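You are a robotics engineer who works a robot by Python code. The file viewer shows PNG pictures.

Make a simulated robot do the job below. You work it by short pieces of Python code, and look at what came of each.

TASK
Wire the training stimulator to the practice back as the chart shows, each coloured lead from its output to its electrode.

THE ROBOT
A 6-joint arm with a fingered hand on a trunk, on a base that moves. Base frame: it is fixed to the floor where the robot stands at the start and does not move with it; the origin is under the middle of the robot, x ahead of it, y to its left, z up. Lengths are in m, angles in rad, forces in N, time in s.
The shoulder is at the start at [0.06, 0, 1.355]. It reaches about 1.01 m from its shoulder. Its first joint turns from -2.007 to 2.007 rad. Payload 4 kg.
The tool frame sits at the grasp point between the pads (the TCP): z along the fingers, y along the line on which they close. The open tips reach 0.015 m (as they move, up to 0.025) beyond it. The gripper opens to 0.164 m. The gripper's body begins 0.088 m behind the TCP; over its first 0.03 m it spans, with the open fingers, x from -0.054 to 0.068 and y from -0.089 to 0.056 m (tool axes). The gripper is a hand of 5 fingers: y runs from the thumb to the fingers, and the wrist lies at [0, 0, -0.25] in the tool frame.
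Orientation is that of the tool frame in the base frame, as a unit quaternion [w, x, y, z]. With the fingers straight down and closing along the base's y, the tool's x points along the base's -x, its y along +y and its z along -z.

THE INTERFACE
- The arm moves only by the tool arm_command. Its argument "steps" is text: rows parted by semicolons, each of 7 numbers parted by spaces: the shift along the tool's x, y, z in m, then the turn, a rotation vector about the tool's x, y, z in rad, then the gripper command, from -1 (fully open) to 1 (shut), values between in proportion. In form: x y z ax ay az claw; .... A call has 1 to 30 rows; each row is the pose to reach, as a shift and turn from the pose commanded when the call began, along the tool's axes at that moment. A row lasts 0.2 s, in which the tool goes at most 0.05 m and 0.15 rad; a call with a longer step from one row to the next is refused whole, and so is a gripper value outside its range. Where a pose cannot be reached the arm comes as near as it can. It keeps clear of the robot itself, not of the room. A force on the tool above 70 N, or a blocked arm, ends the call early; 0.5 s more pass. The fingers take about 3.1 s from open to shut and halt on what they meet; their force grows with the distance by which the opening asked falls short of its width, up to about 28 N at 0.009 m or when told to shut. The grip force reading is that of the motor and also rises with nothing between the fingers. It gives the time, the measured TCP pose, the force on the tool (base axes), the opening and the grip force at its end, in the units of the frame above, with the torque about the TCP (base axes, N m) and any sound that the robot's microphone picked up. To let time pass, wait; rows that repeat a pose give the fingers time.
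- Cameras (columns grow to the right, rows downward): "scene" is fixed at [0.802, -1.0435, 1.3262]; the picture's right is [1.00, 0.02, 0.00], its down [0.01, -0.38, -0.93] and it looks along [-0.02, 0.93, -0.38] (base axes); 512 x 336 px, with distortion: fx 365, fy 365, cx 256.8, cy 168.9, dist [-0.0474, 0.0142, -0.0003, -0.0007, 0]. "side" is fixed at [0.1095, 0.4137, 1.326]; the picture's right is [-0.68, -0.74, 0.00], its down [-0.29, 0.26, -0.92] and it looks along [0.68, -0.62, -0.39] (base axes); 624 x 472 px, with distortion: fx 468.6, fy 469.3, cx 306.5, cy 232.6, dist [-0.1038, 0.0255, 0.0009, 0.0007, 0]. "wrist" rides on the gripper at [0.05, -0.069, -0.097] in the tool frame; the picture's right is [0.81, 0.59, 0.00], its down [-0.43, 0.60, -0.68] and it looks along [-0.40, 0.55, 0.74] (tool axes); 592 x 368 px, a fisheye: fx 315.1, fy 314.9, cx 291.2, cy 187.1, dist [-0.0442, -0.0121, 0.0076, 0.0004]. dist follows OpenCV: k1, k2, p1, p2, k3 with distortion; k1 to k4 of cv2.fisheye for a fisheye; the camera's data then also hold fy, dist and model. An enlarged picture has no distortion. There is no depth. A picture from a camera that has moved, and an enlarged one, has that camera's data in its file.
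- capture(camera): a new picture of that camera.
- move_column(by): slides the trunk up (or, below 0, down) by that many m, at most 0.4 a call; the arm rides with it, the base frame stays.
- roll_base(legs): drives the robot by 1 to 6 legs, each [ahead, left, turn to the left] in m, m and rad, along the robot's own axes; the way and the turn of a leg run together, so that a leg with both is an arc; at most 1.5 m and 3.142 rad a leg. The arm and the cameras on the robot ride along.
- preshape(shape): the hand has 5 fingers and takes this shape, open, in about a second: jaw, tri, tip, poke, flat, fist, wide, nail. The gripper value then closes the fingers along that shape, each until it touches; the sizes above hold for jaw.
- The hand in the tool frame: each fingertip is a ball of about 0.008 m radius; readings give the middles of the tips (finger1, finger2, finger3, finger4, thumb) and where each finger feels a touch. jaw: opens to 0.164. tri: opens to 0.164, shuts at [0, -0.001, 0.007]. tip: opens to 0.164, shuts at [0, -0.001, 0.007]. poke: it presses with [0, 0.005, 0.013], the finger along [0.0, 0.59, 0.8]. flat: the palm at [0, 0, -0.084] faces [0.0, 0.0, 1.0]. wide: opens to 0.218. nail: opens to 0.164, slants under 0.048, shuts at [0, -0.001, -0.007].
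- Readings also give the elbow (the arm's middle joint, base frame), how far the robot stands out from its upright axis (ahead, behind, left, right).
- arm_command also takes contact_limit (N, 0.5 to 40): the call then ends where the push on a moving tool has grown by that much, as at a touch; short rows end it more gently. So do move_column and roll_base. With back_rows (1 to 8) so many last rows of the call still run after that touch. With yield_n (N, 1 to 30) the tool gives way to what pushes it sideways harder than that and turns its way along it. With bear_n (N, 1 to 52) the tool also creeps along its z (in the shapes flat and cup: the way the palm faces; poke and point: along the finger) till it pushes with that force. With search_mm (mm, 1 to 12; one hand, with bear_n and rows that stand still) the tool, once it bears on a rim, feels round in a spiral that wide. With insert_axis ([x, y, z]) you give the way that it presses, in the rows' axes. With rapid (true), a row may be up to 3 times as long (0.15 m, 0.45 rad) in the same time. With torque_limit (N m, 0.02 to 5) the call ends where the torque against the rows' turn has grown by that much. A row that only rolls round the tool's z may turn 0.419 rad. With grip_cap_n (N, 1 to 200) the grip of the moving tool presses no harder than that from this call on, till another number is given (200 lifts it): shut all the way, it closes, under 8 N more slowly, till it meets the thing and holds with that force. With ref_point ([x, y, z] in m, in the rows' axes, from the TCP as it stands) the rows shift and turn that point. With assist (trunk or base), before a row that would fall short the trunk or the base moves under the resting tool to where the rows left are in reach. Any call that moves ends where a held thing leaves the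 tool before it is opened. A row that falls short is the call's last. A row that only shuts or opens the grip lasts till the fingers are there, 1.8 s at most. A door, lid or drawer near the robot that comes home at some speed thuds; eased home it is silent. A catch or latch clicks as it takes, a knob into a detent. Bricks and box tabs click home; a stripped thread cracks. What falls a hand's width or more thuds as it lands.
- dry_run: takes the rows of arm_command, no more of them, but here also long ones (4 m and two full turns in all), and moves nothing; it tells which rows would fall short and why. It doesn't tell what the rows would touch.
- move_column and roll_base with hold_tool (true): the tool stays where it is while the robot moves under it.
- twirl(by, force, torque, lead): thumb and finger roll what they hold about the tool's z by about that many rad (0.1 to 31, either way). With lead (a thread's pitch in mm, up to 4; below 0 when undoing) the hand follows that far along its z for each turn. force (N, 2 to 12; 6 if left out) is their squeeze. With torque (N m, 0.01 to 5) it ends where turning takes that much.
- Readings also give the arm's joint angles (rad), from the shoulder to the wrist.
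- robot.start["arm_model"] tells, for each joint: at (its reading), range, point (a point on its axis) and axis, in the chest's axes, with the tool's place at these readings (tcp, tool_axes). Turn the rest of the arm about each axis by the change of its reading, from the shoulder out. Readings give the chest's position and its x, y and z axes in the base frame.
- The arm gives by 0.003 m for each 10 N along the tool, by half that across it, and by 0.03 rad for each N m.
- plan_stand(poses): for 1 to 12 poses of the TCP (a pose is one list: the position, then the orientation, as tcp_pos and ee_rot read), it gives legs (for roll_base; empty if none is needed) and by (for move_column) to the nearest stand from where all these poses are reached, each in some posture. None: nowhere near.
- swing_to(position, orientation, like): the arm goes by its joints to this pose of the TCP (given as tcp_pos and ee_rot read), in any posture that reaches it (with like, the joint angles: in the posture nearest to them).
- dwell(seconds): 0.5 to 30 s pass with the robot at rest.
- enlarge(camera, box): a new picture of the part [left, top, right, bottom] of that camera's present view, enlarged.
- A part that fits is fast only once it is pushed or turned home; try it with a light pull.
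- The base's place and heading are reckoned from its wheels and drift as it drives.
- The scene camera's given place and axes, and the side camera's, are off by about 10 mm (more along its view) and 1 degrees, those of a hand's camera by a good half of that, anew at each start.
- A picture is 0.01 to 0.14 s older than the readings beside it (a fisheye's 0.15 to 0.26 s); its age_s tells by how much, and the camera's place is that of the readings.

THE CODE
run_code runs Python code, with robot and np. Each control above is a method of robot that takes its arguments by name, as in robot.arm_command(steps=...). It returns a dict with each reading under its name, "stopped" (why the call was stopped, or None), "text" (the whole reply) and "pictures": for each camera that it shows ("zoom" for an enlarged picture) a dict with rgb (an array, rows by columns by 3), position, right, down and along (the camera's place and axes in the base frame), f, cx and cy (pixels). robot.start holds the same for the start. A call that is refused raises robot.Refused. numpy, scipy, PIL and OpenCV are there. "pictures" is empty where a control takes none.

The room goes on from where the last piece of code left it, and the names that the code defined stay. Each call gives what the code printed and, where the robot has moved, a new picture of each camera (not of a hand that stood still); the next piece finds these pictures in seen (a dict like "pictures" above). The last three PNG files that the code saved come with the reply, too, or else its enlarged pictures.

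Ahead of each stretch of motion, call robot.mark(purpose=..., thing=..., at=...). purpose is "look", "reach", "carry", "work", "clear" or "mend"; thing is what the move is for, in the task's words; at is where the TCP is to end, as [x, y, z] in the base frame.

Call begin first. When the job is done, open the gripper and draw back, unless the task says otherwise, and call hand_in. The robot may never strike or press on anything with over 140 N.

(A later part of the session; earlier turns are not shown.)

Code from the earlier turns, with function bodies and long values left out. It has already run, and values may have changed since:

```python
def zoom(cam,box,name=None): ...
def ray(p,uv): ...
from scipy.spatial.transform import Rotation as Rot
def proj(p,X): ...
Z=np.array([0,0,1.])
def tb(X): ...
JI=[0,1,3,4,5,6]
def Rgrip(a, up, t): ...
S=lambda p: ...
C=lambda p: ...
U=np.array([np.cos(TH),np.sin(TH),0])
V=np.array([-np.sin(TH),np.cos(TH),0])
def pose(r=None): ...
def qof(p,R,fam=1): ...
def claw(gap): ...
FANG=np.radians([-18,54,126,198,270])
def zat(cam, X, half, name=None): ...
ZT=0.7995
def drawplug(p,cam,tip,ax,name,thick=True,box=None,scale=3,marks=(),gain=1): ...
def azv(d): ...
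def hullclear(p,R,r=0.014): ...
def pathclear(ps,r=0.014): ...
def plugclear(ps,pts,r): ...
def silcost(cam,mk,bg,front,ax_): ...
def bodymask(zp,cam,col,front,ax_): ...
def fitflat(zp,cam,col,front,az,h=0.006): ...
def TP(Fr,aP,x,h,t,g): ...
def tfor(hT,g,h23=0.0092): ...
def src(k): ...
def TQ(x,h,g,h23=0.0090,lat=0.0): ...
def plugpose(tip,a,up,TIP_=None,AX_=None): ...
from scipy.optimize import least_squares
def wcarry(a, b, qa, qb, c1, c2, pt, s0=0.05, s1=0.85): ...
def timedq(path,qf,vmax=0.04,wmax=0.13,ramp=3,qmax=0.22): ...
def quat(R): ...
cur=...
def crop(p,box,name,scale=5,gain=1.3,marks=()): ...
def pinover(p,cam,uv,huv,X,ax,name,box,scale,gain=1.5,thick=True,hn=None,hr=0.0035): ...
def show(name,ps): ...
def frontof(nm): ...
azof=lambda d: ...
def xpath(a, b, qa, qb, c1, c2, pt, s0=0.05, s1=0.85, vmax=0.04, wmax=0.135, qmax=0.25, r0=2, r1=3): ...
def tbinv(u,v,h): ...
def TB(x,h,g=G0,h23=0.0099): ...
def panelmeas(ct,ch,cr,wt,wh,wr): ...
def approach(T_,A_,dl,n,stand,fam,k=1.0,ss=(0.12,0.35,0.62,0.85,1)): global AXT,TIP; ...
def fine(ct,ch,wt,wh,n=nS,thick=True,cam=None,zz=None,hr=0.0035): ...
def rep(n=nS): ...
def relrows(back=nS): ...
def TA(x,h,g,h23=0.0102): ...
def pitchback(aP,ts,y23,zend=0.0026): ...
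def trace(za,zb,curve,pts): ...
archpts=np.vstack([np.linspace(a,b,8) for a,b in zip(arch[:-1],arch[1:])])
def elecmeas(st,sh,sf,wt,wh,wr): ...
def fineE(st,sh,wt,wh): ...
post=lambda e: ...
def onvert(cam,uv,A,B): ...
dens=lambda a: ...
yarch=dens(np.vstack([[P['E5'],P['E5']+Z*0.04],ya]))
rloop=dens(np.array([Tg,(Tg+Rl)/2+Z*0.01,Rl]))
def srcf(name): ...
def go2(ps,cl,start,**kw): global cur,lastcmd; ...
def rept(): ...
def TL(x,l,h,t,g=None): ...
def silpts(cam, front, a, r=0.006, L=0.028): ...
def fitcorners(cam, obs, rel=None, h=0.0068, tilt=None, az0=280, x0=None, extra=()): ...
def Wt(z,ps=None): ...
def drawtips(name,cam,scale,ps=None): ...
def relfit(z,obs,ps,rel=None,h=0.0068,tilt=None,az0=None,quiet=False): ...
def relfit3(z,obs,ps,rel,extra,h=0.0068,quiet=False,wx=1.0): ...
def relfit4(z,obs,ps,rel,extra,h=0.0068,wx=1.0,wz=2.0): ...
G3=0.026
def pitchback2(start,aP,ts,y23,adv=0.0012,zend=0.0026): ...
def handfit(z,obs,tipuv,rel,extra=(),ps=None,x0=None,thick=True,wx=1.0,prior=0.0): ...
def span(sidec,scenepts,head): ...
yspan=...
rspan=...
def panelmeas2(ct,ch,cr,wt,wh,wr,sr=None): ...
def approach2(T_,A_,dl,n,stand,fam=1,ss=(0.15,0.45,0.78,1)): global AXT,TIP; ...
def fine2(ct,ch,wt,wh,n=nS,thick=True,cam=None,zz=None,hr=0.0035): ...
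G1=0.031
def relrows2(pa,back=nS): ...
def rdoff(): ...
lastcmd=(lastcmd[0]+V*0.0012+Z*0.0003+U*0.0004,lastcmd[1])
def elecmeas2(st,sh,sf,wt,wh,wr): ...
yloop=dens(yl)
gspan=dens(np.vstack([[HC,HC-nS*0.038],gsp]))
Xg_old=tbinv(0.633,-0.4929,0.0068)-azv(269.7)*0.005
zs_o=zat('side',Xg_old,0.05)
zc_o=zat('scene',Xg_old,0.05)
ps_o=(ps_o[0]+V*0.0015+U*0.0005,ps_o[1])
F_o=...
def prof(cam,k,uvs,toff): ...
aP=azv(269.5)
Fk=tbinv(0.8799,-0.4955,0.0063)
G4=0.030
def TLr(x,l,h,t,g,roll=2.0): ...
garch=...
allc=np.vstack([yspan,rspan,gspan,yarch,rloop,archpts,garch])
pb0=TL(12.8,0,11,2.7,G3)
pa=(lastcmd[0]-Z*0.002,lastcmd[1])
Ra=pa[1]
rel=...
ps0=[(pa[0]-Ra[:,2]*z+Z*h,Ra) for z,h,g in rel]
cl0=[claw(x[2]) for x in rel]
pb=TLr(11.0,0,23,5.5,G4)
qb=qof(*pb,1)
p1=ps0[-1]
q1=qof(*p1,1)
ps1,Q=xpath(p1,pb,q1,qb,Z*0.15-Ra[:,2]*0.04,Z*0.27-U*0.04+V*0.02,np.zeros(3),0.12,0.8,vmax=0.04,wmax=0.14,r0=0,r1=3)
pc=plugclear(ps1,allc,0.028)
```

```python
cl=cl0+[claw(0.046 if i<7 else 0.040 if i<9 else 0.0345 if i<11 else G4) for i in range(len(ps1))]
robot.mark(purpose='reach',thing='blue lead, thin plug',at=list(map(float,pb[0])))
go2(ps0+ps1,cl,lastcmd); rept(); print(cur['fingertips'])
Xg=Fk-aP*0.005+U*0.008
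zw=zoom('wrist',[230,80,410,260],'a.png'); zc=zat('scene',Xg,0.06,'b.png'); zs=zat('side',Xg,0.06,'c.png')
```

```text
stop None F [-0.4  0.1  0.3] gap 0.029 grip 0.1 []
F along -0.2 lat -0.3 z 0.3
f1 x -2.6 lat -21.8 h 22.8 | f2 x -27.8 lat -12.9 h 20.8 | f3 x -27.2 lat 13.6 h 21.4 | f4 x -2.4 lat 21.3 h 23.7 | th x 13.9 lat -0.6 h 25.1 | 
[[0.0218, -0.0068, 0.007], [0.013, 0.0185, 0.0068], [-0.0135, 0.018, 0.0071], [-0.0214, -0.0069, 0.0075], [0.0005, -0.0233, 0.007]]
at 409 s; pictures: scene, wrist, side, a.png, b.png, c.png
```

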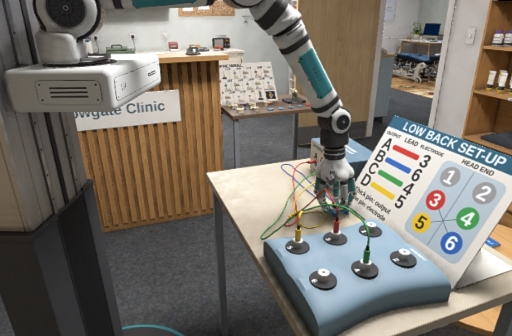

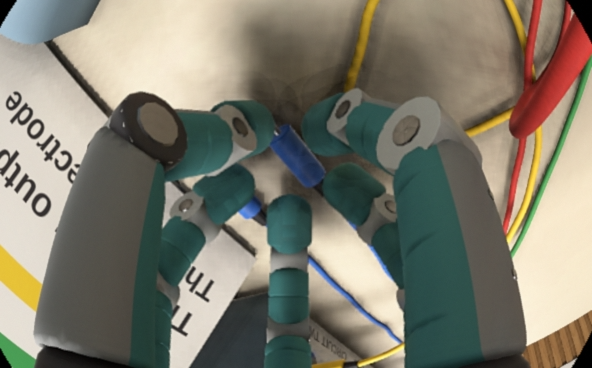

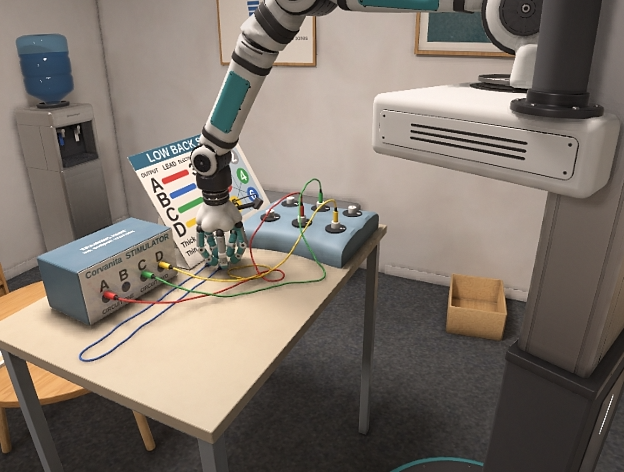

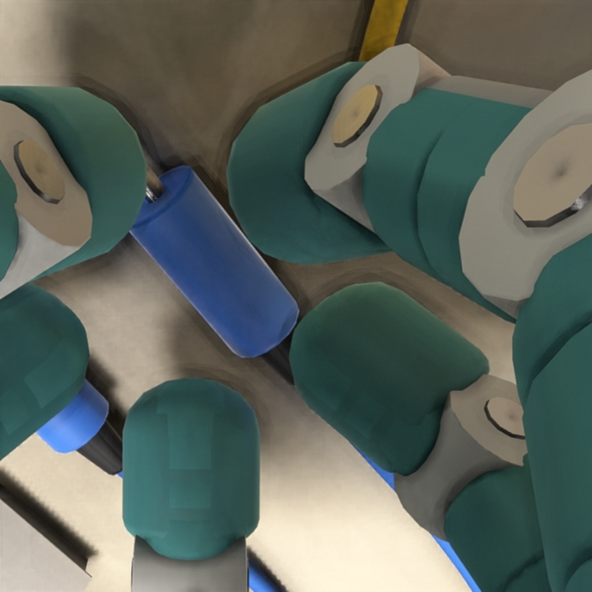

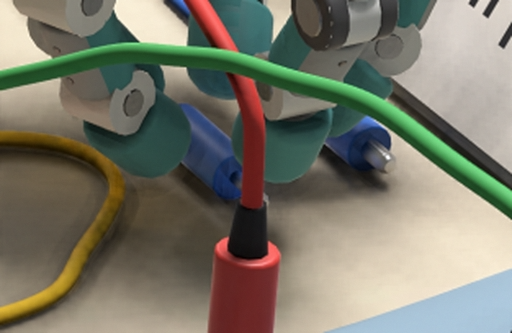

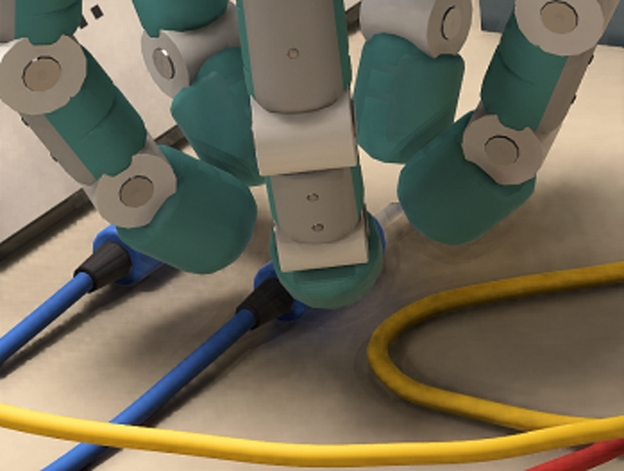

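```python
rdoff()
def hinge(ps,k,cam,F=None):
    p,R=ps; F=np.array(cur['fingertips']) if F is None else F
    a=FANG[k]; e=np.array([np.cos(a),np.sin(a),0]); tr=np.array([-e[1],e[0],0])
    c=F[k]+e*0.0158+np.array([0,0,-0.0135])
    if (R@tr)@(cam['position']-p)<0: tr=-tr
    return p+R@(c+tr*0.009)
# calibrate the hinge model on the earlier tipped state
for k,uv in ((0,(532,185)),(2,(105,238))): print(k,np.array(uv)-proj(S(zs_o),hinge(ps_o,k,S(zs_o),F_o))[0])
def jointfit(obs,rel_s,hinges,ps,h=0.0063,tilt=0,wz=1.0,relw=None):
    p0_,R_=ps; az0=azof(-R_[:,1]); cs=S(zs)
    def model(x):
        th=np.radians(x[3] if tilt is None else tilt); a0=azv(x[2]); a=a0*np.cos(th)-Z*np.sin(th); up=a0*np.sin(th)+Z*np.cos(th)
        return tbinv(x[0]*1e-3,x[1]*1e-3,h-0.006)+up*0.006,a
    def res(x):
        pp=(p0_+x[4:7]*1e-3,R_); cam=Wt(zw,pp); fr,a=model(x); uv=silpts(cam,fr,a,L=0.027); out=[]
        for k,o in enumerate(obs):
            if o is not None: out+=list(uv[k]-o)
        if relw is not None: out+=list(proj(cam,fr-a*0.037)[0]-relw)
        out+=list(proj(cs,fr-a*0.037)[0]-rel_s)
        for k,o in hinges: out+=list(0.7*(proj(cs,hinge(pp,k,cs))[0]-o))
        return np.r_[out,wz*x[4:7],0.01*x[3]]
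    b=tb(p0_)*1e3
    s=least_squares(res,[b[0],b[1],az0,5.0,0,0,0]); fr,a=model(s.x); p_=p0_+s.x[4:7]*1e-3
    a0=azv(s.x[2]); la=np.cross(Z,a0); piv=tbinv(s.x[0]*1e-3,s.x[1]*1e-3,h-0.006); up=np.cross(a,la)
    print('pivot',s.x[:2].round(1),'az %.1f tilt %.1f'%(s.x[2],s.x[3] if tilt is None else tilt),'hand az %.1f'%az0,'hand off uvh',np.round([s.x[4:7]@U,s.x[4:7]@V,s.x[6]],1),s.fun.round(0))
    for n,x in zip('f1 f2 f3 f4 th'.split(),p_+np.array(cur['fingertips'])@R_.T):
        print('  ',n,'world x %.1f lat %.1f h %.1f'%((x-piv)@a0*1e3,(x-piv)@la*1e3,tb(x)[2]*1e3),' plug frame x %.1f up %.1f'%((x-fr)@a*1e3,(x-fr)@up*1e3))
    return fr,a,Wt(zw,(p_,R_)),(p_,R_)
fr,a,cam,psT=jointfit([(189,167),None,(299,310),(237,354)],(249,316),[(0,(502,149)),(2,(137,188))],lastcmd)
drawplug(zw,cam,fr+a*0.0135,a,'a.png',thick=False,scale=1.5); drawtips('a.png',cam,1.5,psT)
drawplug(zs,S(zs),fr+a*0.0135,a,'c.png',thick=False,scale=1.5); drawtips('c.png',S(zs),1.5,psT)
```

```text
reading-cmd [-0.0001 -0.0026  0.0022] cam-cmd [ 0.0016 -0.0027  0.0003]
0 [ 2.1241 -3.1327]
2 [-1.1445 -6.5711]
pivot [ 880.7 -495.9] az 270.3 tilt 0.0 hand az 269.3 hand off uvh [ 0.2 -3.4  2.6] [ 3.  5. -2. -7.  0. -1. -1. -2. -1.  2.  3.  2.  1. -3.  3. -0.]
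   f1 world x -2.4 lat -22.3 h 23.1  plug frame x -2.4 up 16.8
   f2 world x -27.5 lat -13.1 h 21.2  plug frame x -27.5 up 14.9
   f3 world x -26.6 lat 13.4 h 21.9  plug frame x -26.6 up 15.6
   f4 world x -1.7 lat 20.9 h 24.1  plug frame x -1.7 up 17.8
   th world x 14.3 lat -1.3 h 25.4  plug frame x 14.3 up 19.1
at 409 s; pictures: a.png, c.png
```

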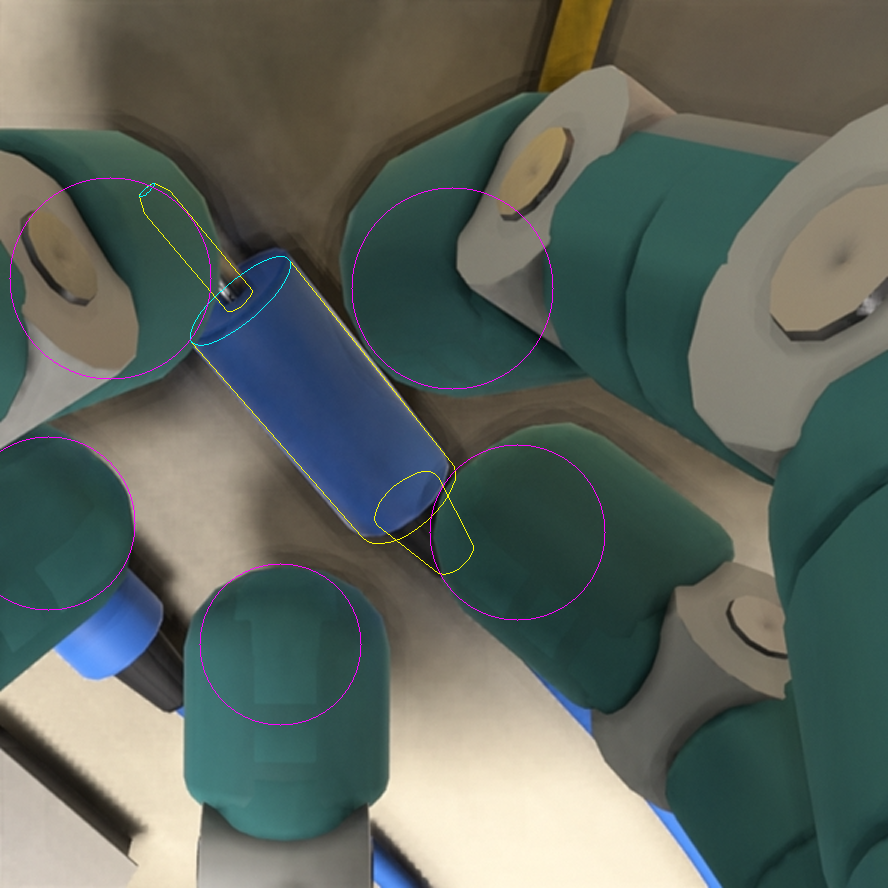

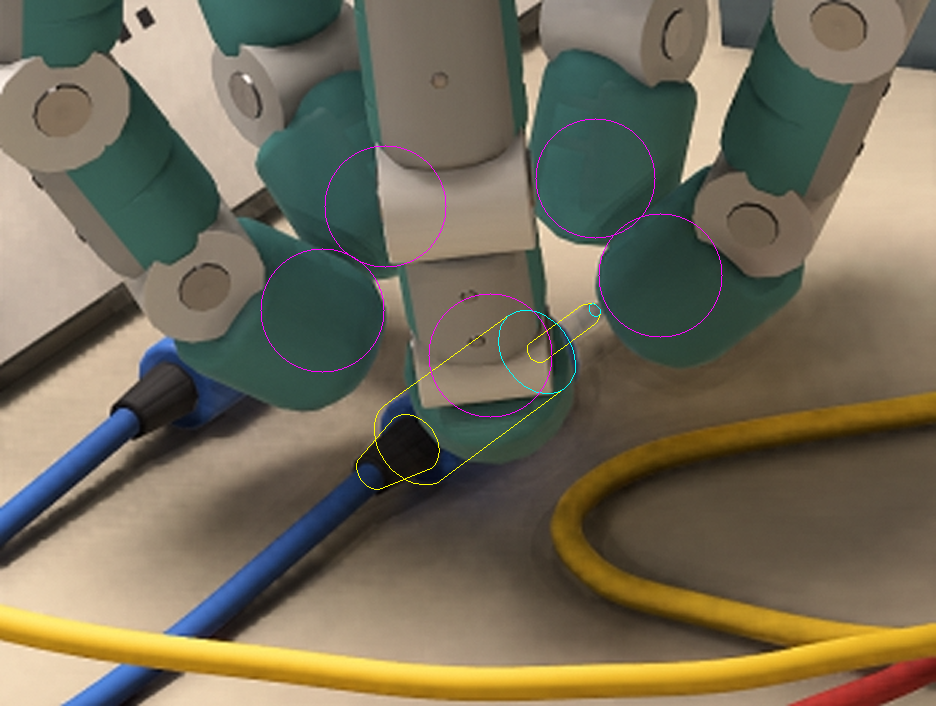

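```python
lastcmd=(lastcmd[0]+U*0.0004-V*0.0029+Z*0.0017,lastcmd[1])
fr,a,cam=relfit(zw,[(189,167),None,(299,310),(237,354)],lastcmd,tilt=0,h=0.0063,quiet=True)
aP=azv(270.0); Fk=fr+aP*0.0005
ps=[TLr(x,0.3,h,t,G4) for x,h,t in [(12.2,22.5,5),(10.8,20,4),(10.2,17.6,3.2)]]
go2(ps,claw(G4),lastcmd,contact_limit=4,grip_cap_n=1); print(cur['fingertips']); rept()
zw=zoom('wrist',[230,80,410,260],'a.png'); zc=zat('scene',Xg,0.06,'b.png'); zs=zat('side',Xg,0.06,'c.png')
```

```text
pivot [ 880.5 -495.9] az 270.0 tilt 0.0 rms 3.0 hand az 269.3
   th world x 13.8 lat -0.8 h 24.5  plug frame x 13.8 up 18.2
stop None F [-0.9  0.   0. ] gap 0.029 grip 0.1 ['touch: [-, -, -, -, [0.0017, -0.0246, 0.0153]]']
[[0.0218, -0.0068, 0.007], [0.013, 0.0185, 0.0068], [-0.0135, 0.018, 0.0071], [-0.0214, -0.0069, 0.0075], [0.0005, -0.0233, 0.007]]
F along -0.3 lat -0.8 z 0.0
f1 x -7.4 lat -20.2 h 14.7 | f2 x -32.7 lat -11.4 h 13.8 | f3 x -32.2 lat 15.1 h 14.5 | f4 x -7.4 lat 23.0 h 15.7 | th x 9.0 lat 1.1 h 16.4 |
at 411 s; pictures: scene, wrist, side, a.png, b.png, c.png
```

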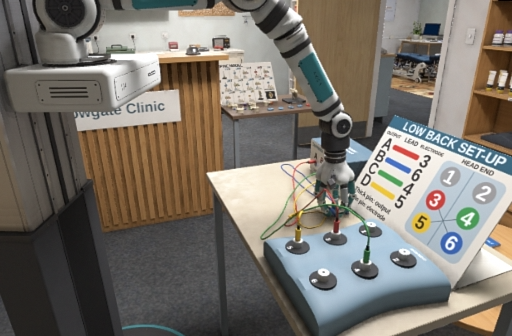

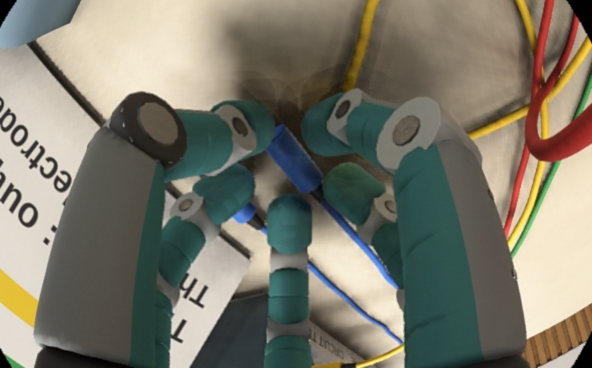

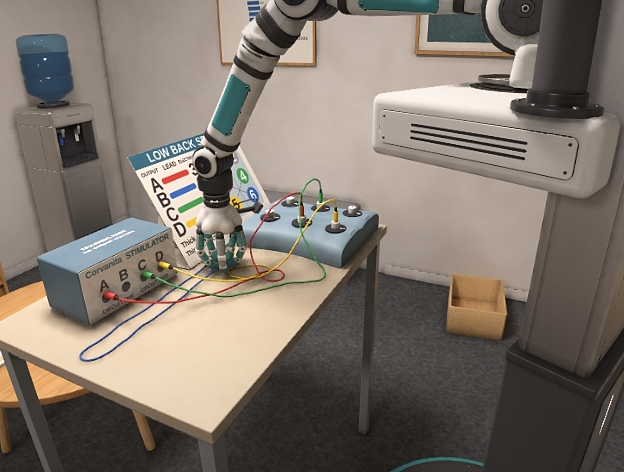

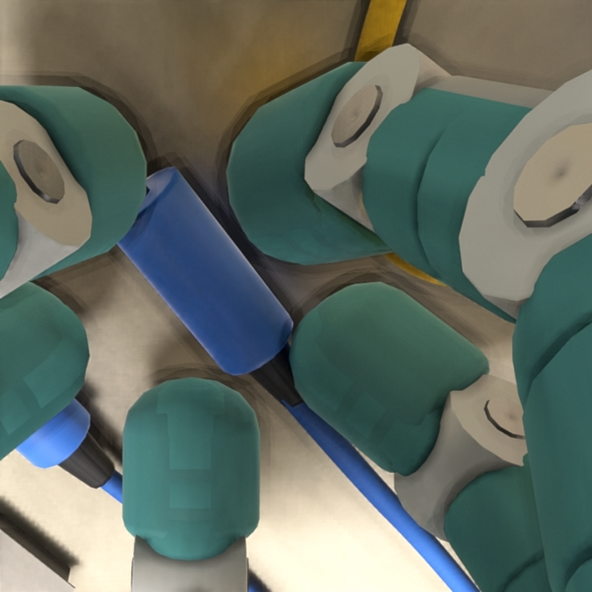

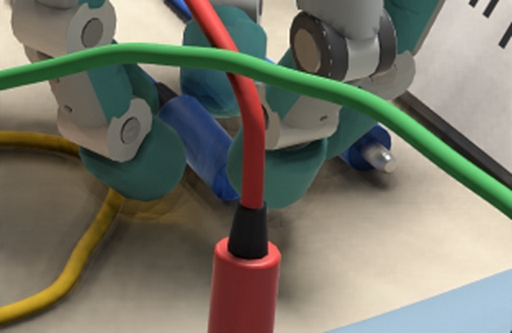

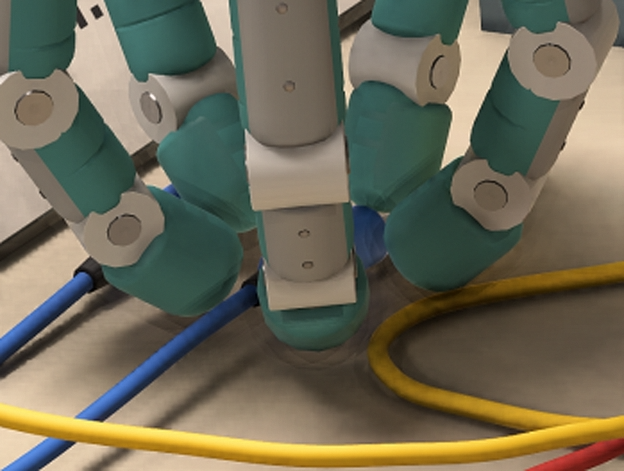

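```python
rdoff()
fr,a,cam,psT=jointfit([(175,168),None,(293,322),(226,371)],(256,291),[(0,(489,196+4)),(2,(124,229+4))],lastcmd,tilt=None,relw=(297,398))
drawplug(zw,cam,fr+a*0.0135,a,'a.png',thick=False,scale=1.5); drawtips('a.png',cam,1.5,psT)
print(tb(Fk))
```

```text
reading-cmd [ 0.0013  0.0015 -0.001 ] cam-cmd [ 0.0011  0.0014 -0.0022]
pivot [ 879.4 -494.4] az 272.0 tilt 9.1 hand az 269.9 hand off uvh [ 0.   1.8 -1.2] [ 1.  0. -1. -2. -1.  2.  1. -1. -1. -1. -1.  0.  2.  0. -1.  2. -1.  0.]
   f1 world x -6.5 lat -20.1 h 14.6  plug frame x -8.7 up 7.0
   f2 world x -31.4 lat -10.4 h 13.6  plug frame x -33.2 up 2.2
   f3 world x -30.0 lat 16.1 h 14.3  plug frame x -31.8 up 3.1
   f4 world x -4.9 lat 23.1 h 15.6  plug frame x -7.2 up 8.3
   th world x 10.7 lat 0.6 h 16.2  plug frame x 8.1 up 11.4
[ 0.8805 -0.4964  0.0063]
at 411 s; pictures: a.png
```

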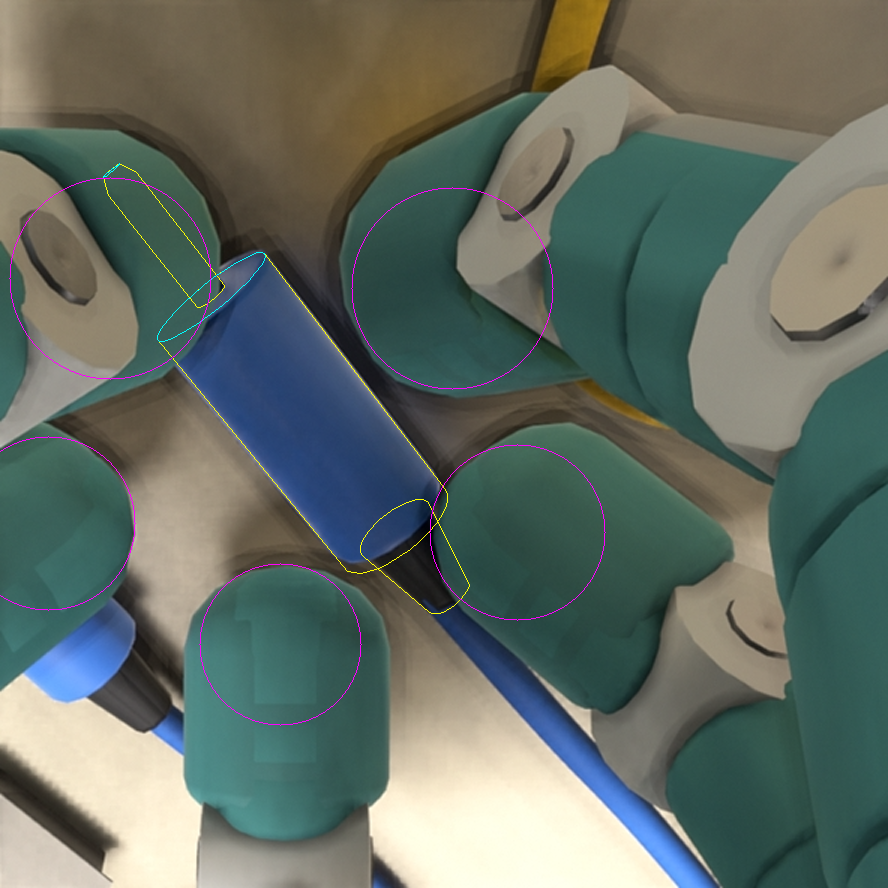

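```python
T0=Fk+aP*0.0102+np.cross(Z,aP)*0.0003
aP=azv(271.7); Fk=T0-aP*0.0102
ps=[TLr(x,l,h,t,G4) for x,l,h,t in [(10.6,-0.4,16.6,2.9),(11.2,-0.7,15.5,2.5),(11.9,-0.7,14.5,2.2)]]
go2(ps,claw(G4),lastcmd,contact_limit=4.5); print(cur['fingertips']); rept()
zw=zoom('wrist',[230,80,410,260],'a.png'); zc=zat('scene',Xg,0.06,'b.png'); zs=zat('side',Xg,0.06,'c.png')
```

```text
stop None F [-0.8  0.   0.3] gap 0.029 grip 0.0 ['touch: [-, -, -, -, [0.001, -0.023, 0.0148]]']
[[0.0218, -0.0068, 0.007], [0.013, 0.0185, 0.0068], [-0.0135, 0.018, 0.0071], [-0.0214, -0.0069, 0.0075], [0.0005, -0.0233, 0.007]]
F along -0.3 lat -0.7 z 0.3
f1 x -6.4 lat -22.4 h 11.1 | f2 x -31.7 lat -13.6 h 10.5 | f3 x -31.3 lat 12.9 h 11.0 | f4 x -6.4 lat 20.8 h 11.9 | th x 10.0 lat -1.1 h 12.5 |
at 411 s; pictures: scene, wrist, side, a.png, b.png, c.png
```

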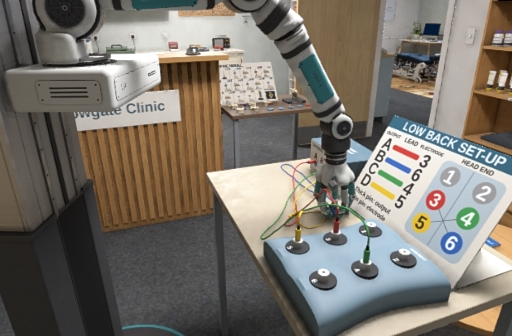

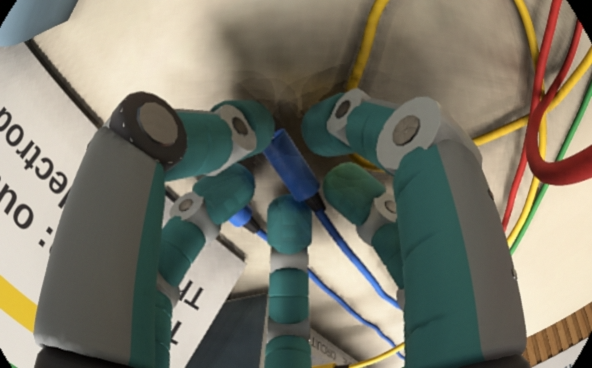

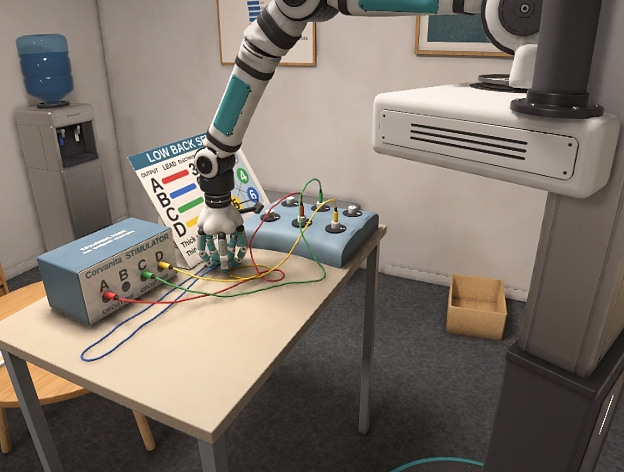

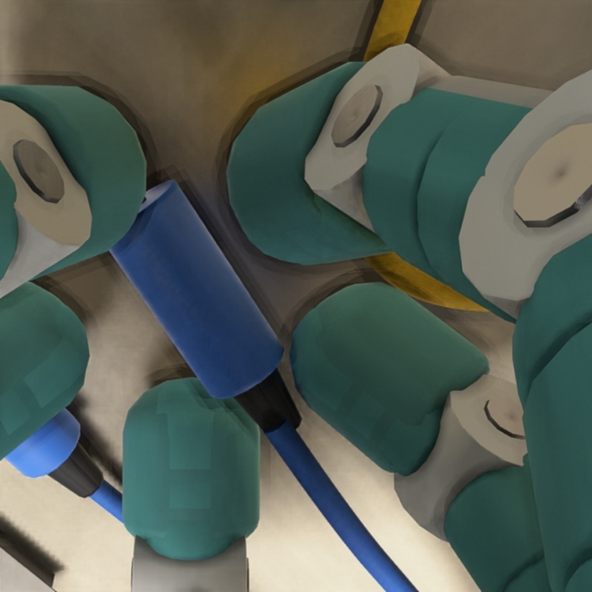

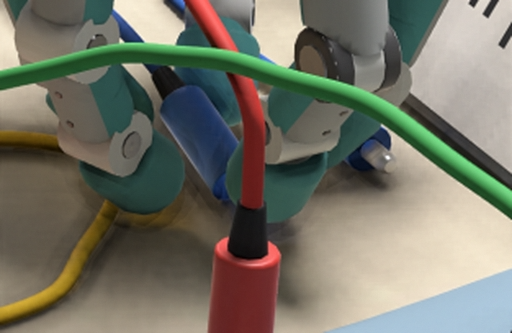

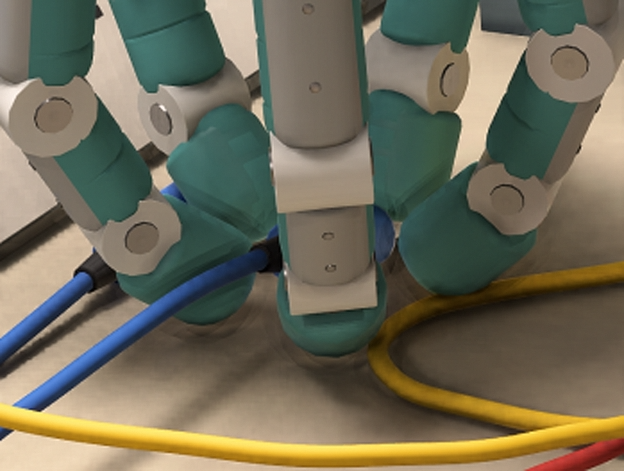

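```python
rdoff()
fr,a,cam,psT=jointfit([(176,181),None,(283,352),(212,397)],(266,257),[(0,(507,199+4)),(2,(141,237+4))],lastcmd,tilt=None,relw=(281,424))
drawplug(zw,cam,fr+a*0.0135,a,'a.png',thick=False,scale=1.5); drawtips('a.png',cam,1.5,psT)
```

```text
reading-cmd [ 0.      0.0022 -0.0019] cam-cmd [ 0.0024  0.0008 -0.0021]
pivot [ 879.3 -497.9] az 270.5 tilt 15.9 hand az 271.6 hand off uvh [ 1.2 -0.3 -1.5] [-0. -1.  0. -4. -3. -0.  2.  5. -1.  2. -2.  0.  3. -2.  1.  0. -2.  0.]
   f1 world x -5.1 lat -20.2 h 11.4  plug frame x -7.9 up 3.3
   f2 world x -30.5 lat -11.9 h 10.9  plug frame x -32.3 up -4.1
   f3 world x -30.6 lat 14.6 h 11.6  plug frame x -32.5 up -3.5
   f4 world x -5.8 lat 23.0 h 12.4  plug frame x -8.9 up 4.1
   th world x 11.0 lat 1.4 h 12.8  plug frame x 7.1 up 9.0
at 411 s; pictures: a.png
```

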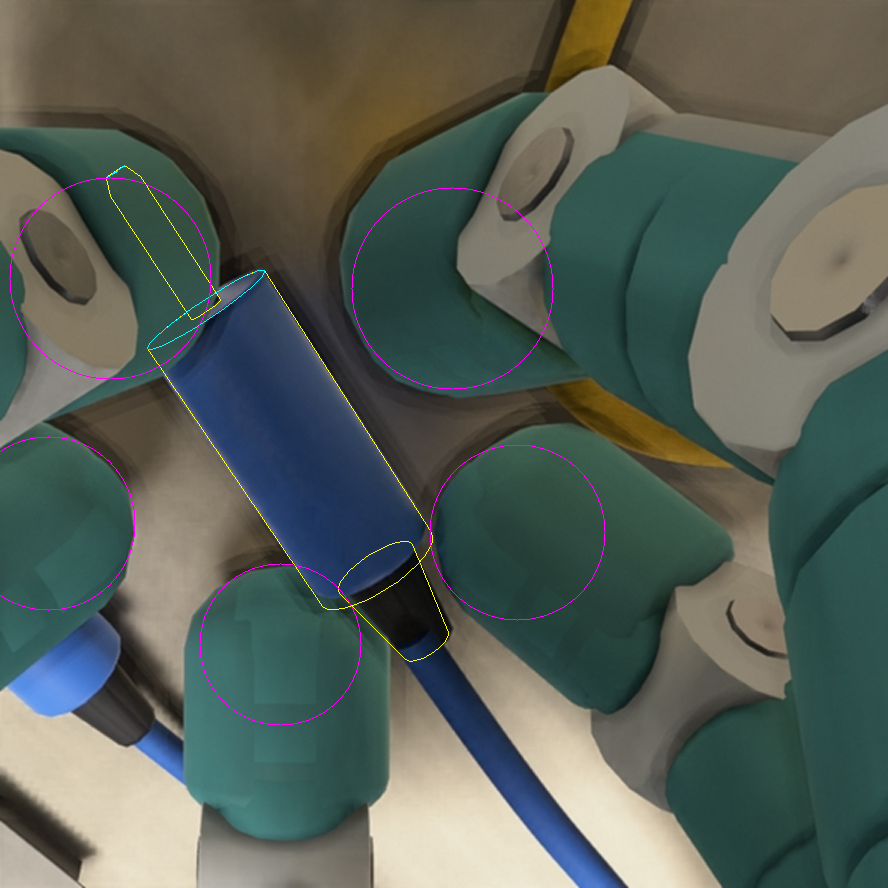

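```python
ps=[TLr(x,l,h,t,G4,ro) for x,l,h,t,ro in [(13.2,-1.2,14.2,1.7,1.8),(14.7,-1.7,13.7,1.1,1.5)]]
go2(ps,claw(G4),lastcmd,contact_limit=4.5); print(cur['fingertips']); rept()
zw=zoom('wrist',[230,80,410,260],'a.png'); zc=zat('scene',Xg,0.06,'b.png'); zs=zat('side',Xg,0.06,'c.png')
```

```text
stop None F [ 0.2 -0.8  0.5] gap 0.029 grip 0.0 ['touch: [-, -, -, -, [-0.0003, -0.0208, 0.0144]]']
[[0.0218, -0.0068, 0.007], [0.013, 0.0185, 0.0068], [-0.0135, 0.018, 0.0071], [-0.0214, -0.0069, 0.0075], [0.0005, -0.0233, 0.007]]
F along 0.8 lat -0.1 z 0.5
f1 x -2.9 lat -22.9 h 10.5 | f2 x -28.2 lat -14.0 h 10.4 | f3 x -27.6 lat 12.5 h 10.7 | f4 x -2.7 lat 20.3 h 11.1 | th x 13.6 lat -1.6 h 11.4 |
at 413 s; pictures: scene, wrist, side, a.png, b.png, c.png
```

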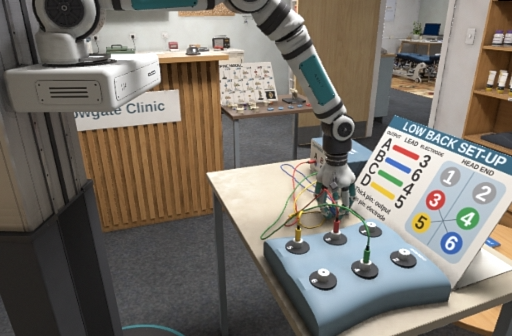

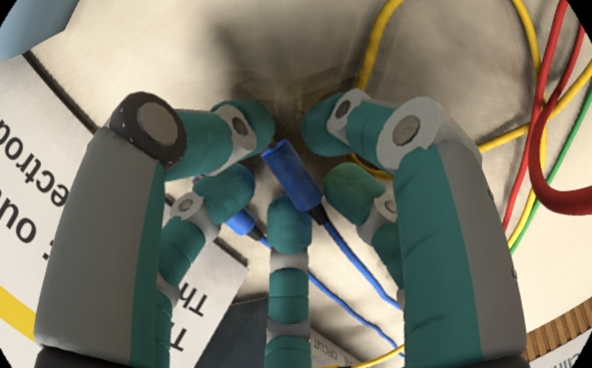

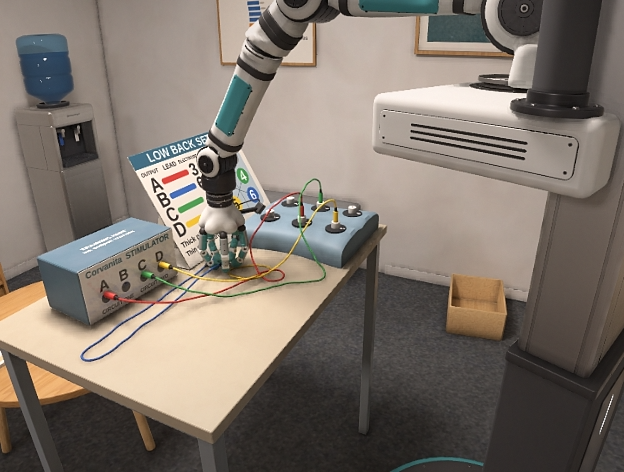

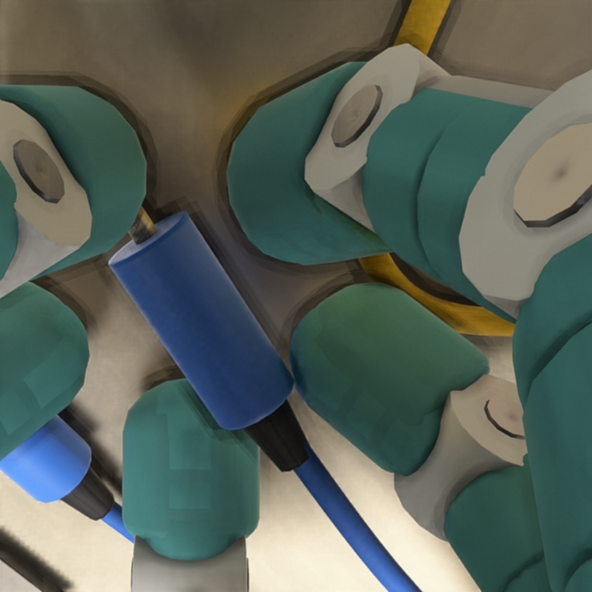

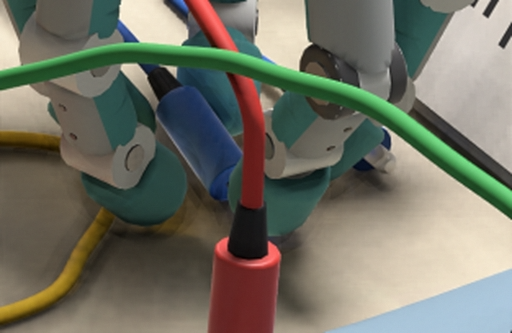

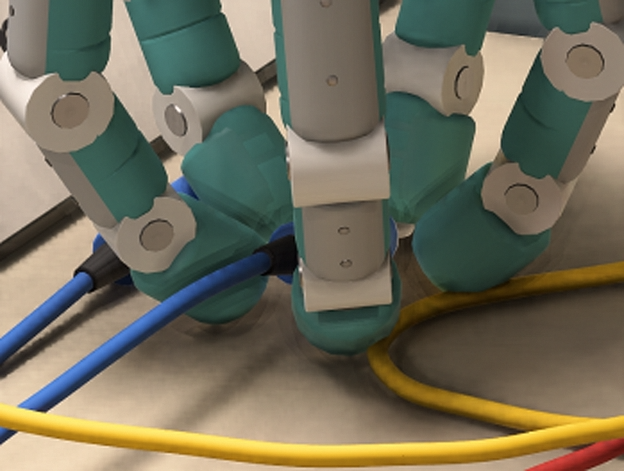

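```python
ps=[TLr(14.5,-2.0,13.7,1.1,G3,1.2),TLr(14.5,-2.1,13.7,1.1,G3,1.0)]
go2(ps,claw(G3),lastcmd); print(cur['fingertips']); rept()
zw=zoom('wrist',[230,80,410,260],'a.png'); zc=zat('scene',Xg,0.06,'b.png'); zs=zat('side',Xg,0.06,'c.png')
```

```text
stop None F [-0.2  0.2 -0.3] gap 0.0264 grip 1.3 ['touch: [-, [0.0058, 0.0155, 0.0036], [-0.0052, 0.016, 0.0039], -, -]']
[[0.0193, -0.0061, 0.0061], [0.0135, 0.0163, 0.0061], [-0.0127, 0.0164, 0.0055], [-0.019, -0.006, 0.006], [0.0004, -0.0213, 0.0072]]
F along -0.3 lat -0.1 z -0.3
f1 x -1.4 lat -20.7 h 12.8 | f2 x -23.8 lat -14.9 h 12.4 | f3 x -23.9 lat 11.3 h 13.4 | f4 x -1.5 lat 17.6 h 13.5 | th x 13.8 lat -1.8 h 12.4 |
at 413 s; pictures: scene, wrist, side, a.png, b.png, c.png
```

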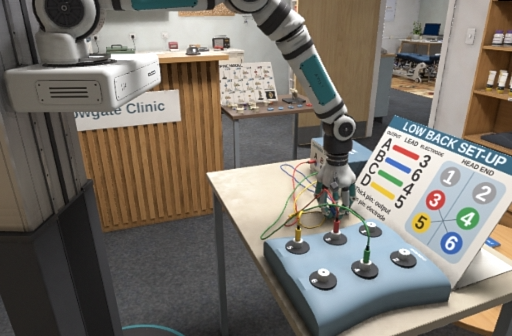

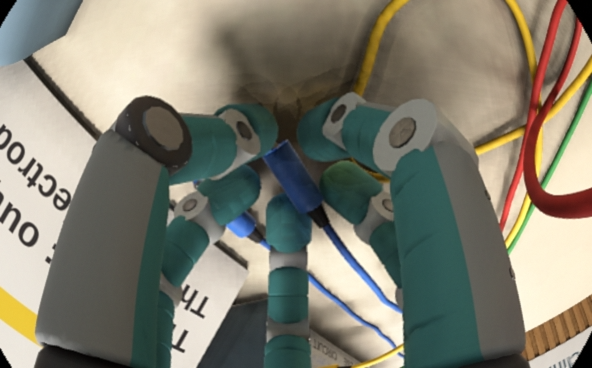

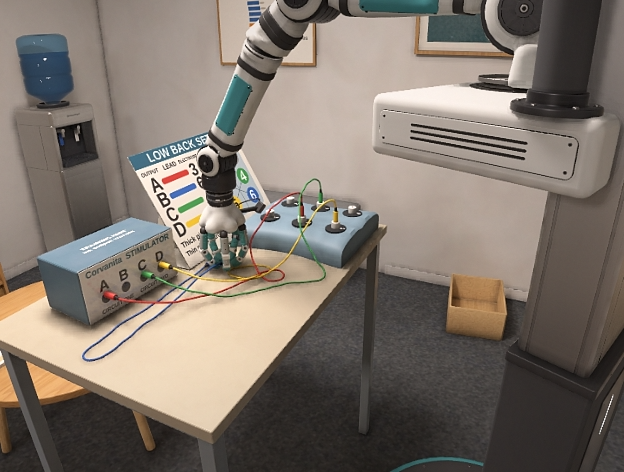

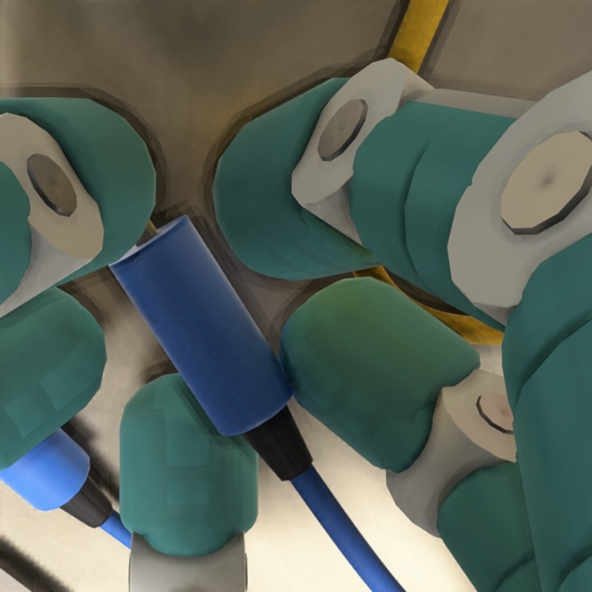

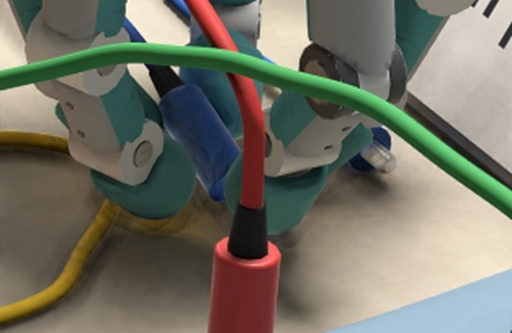

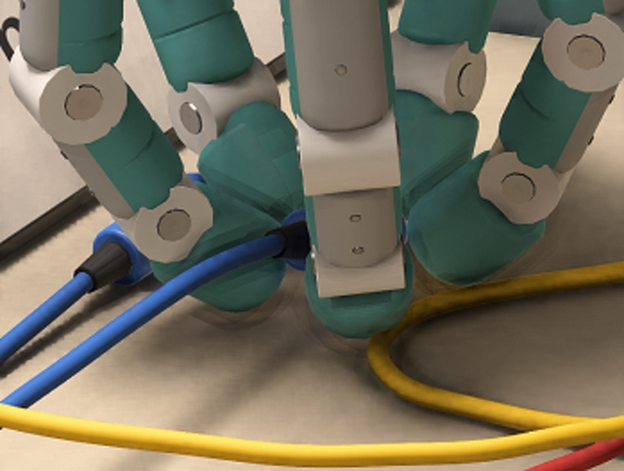

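```python
base=lastcmd
def pitchback3(start,ts,zend=0.0055):
    p_,R_=start; PV=np.array([0,0.017,0.005]); m0=p_+R_@PV; ps=[]
    for t in ts:
        z=zend*(max(0,t-2)/46.5)**1.5+0.0003*min(1,t/6)
        R=Rgrip(aP,Z,np.radians(t)); ps.append((m0+Z*z-R@PV,R))
    return ps
ps=pitchback3(base,(3.5,8,14,21,28,35,41,46,48.5))
print(pathclear(ps,0.0215),min(plugclear(ps,allc,0.0215)))
go2(ps,claw(G3),lastcmd,contact_limit=5); print(cur['fingertips']); rept()
zw=zoom('wrist',[230,90,410,270],'a.png'); zc=zat('scene',Xg,0.06,'b.png'); zs=zat('side',Xg,0.06,'c.png')
```

```text
{'table': 0.0059} 0.014
stop stopped in row 8: the held thing left the tool; the commanded pose is now the measured one F [-0.5  0.  -0.8] gap 0.0257 grip 0.0 ['touch: [-, -, [-0.0047, 0.0158, 0.0054], -, -]']
[[0.0204, -0.0066, 0.0073], [0.0133, 0.0161, 0.0066], [-0.0129, 0.0179, 0.0073], [-0.0208, -0.0073, 0.007], [0.0004, -0.0213, 0.0072]]
F along -0.2 lat -0.5 z -0.8
f1 x -2.9 lat -21.5 h 28.0 | f2 x -21.9 lat -14.3 h 15.7 | f3 x -23.0 lat 11.9 h 14.1 | f4 x -2.5 lat 19.7 h 28.7 | th x 9.1 lat -1.5 h 36.5 |
at 416 s; pictures: scene, wrist, side, a.png, b.png, c.png
```

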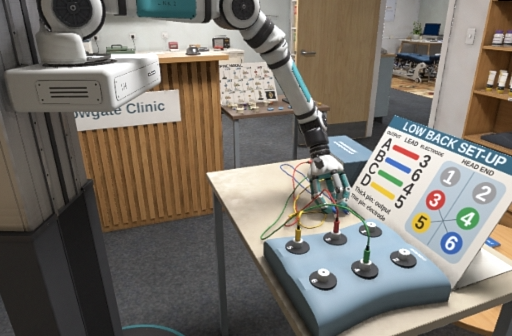

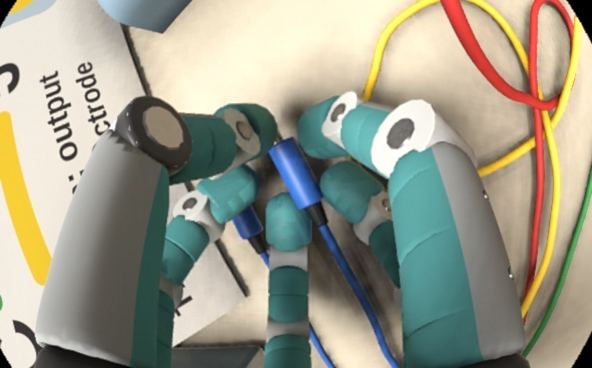

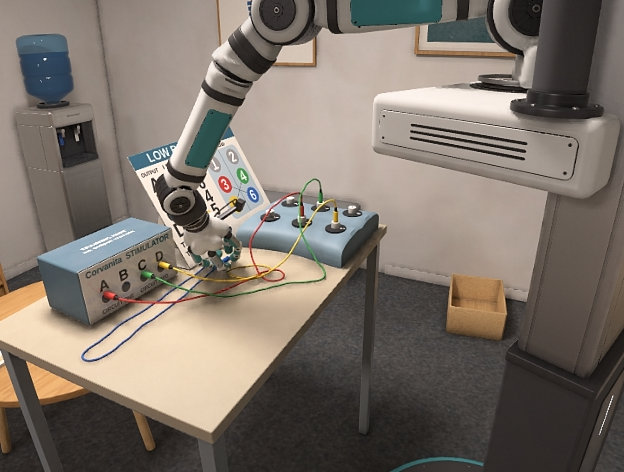

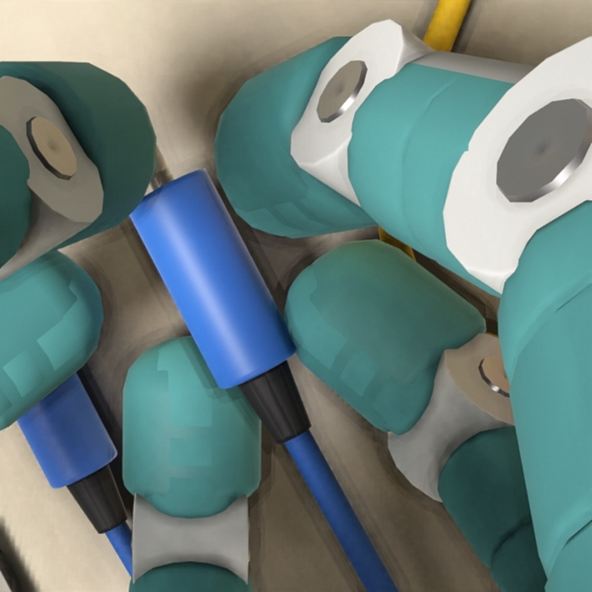

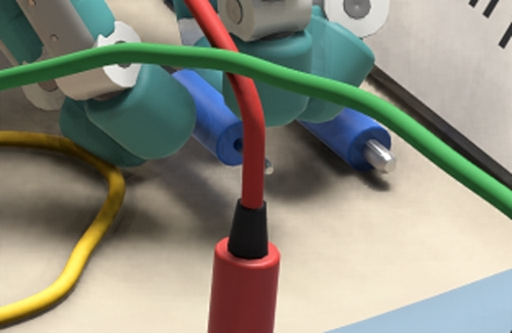

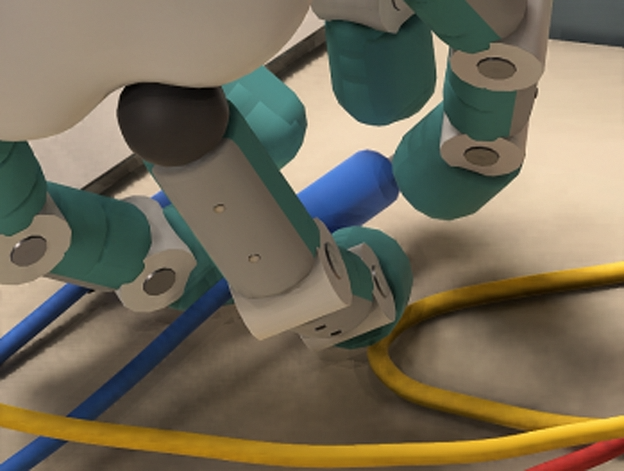

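```python
p_,R_=pose(); tnow=abs(np.degrees(np.arcsin(-R_[2,1]))); print(tnow)
nom=pitchback3(base,(tnow,))[0]
ps=pitchback3(base,(tnow+3,tnow+8,46,48.5))
go2(ps,claw(G3),nom,contact_limit=5); print(cur['fingertips']); rept()
zw=zoom('wrist',[230,90,410,270],'a.png'); zc=zat('scene',Xg,0.06,'b.png'); zs=zat('side',Xg,0.06,'c.png')
```

```text
34.709920321290824
stop None F [ 0.3 -0.8 -1. ] gap 0.0259 grip 0.1 []
[[0.0204, -0.0066, 0.0073], [0.0133, 0.0161, 0.0066], [-0.0126, 0.0171, 0.0069], [-0.0208, -0.0073, 0.007], [0.0004, -0.0213, 0.0072]]
F along 0.9 lat -0.0 z -1.0
f1 x -8.5 lat -21.1 h 33.7 | f2 x -24.1 lat -13.9 h 17.2 | f3 x -24.4 lat 12.0 h 16.2 | f4 x -8.1 lat 20.1 h 34.4 | th x 1.3 lat -1.1 h 44.8 |
at 417 s; pictures: scene, wrist, side, a.png, b.png, c.png
```

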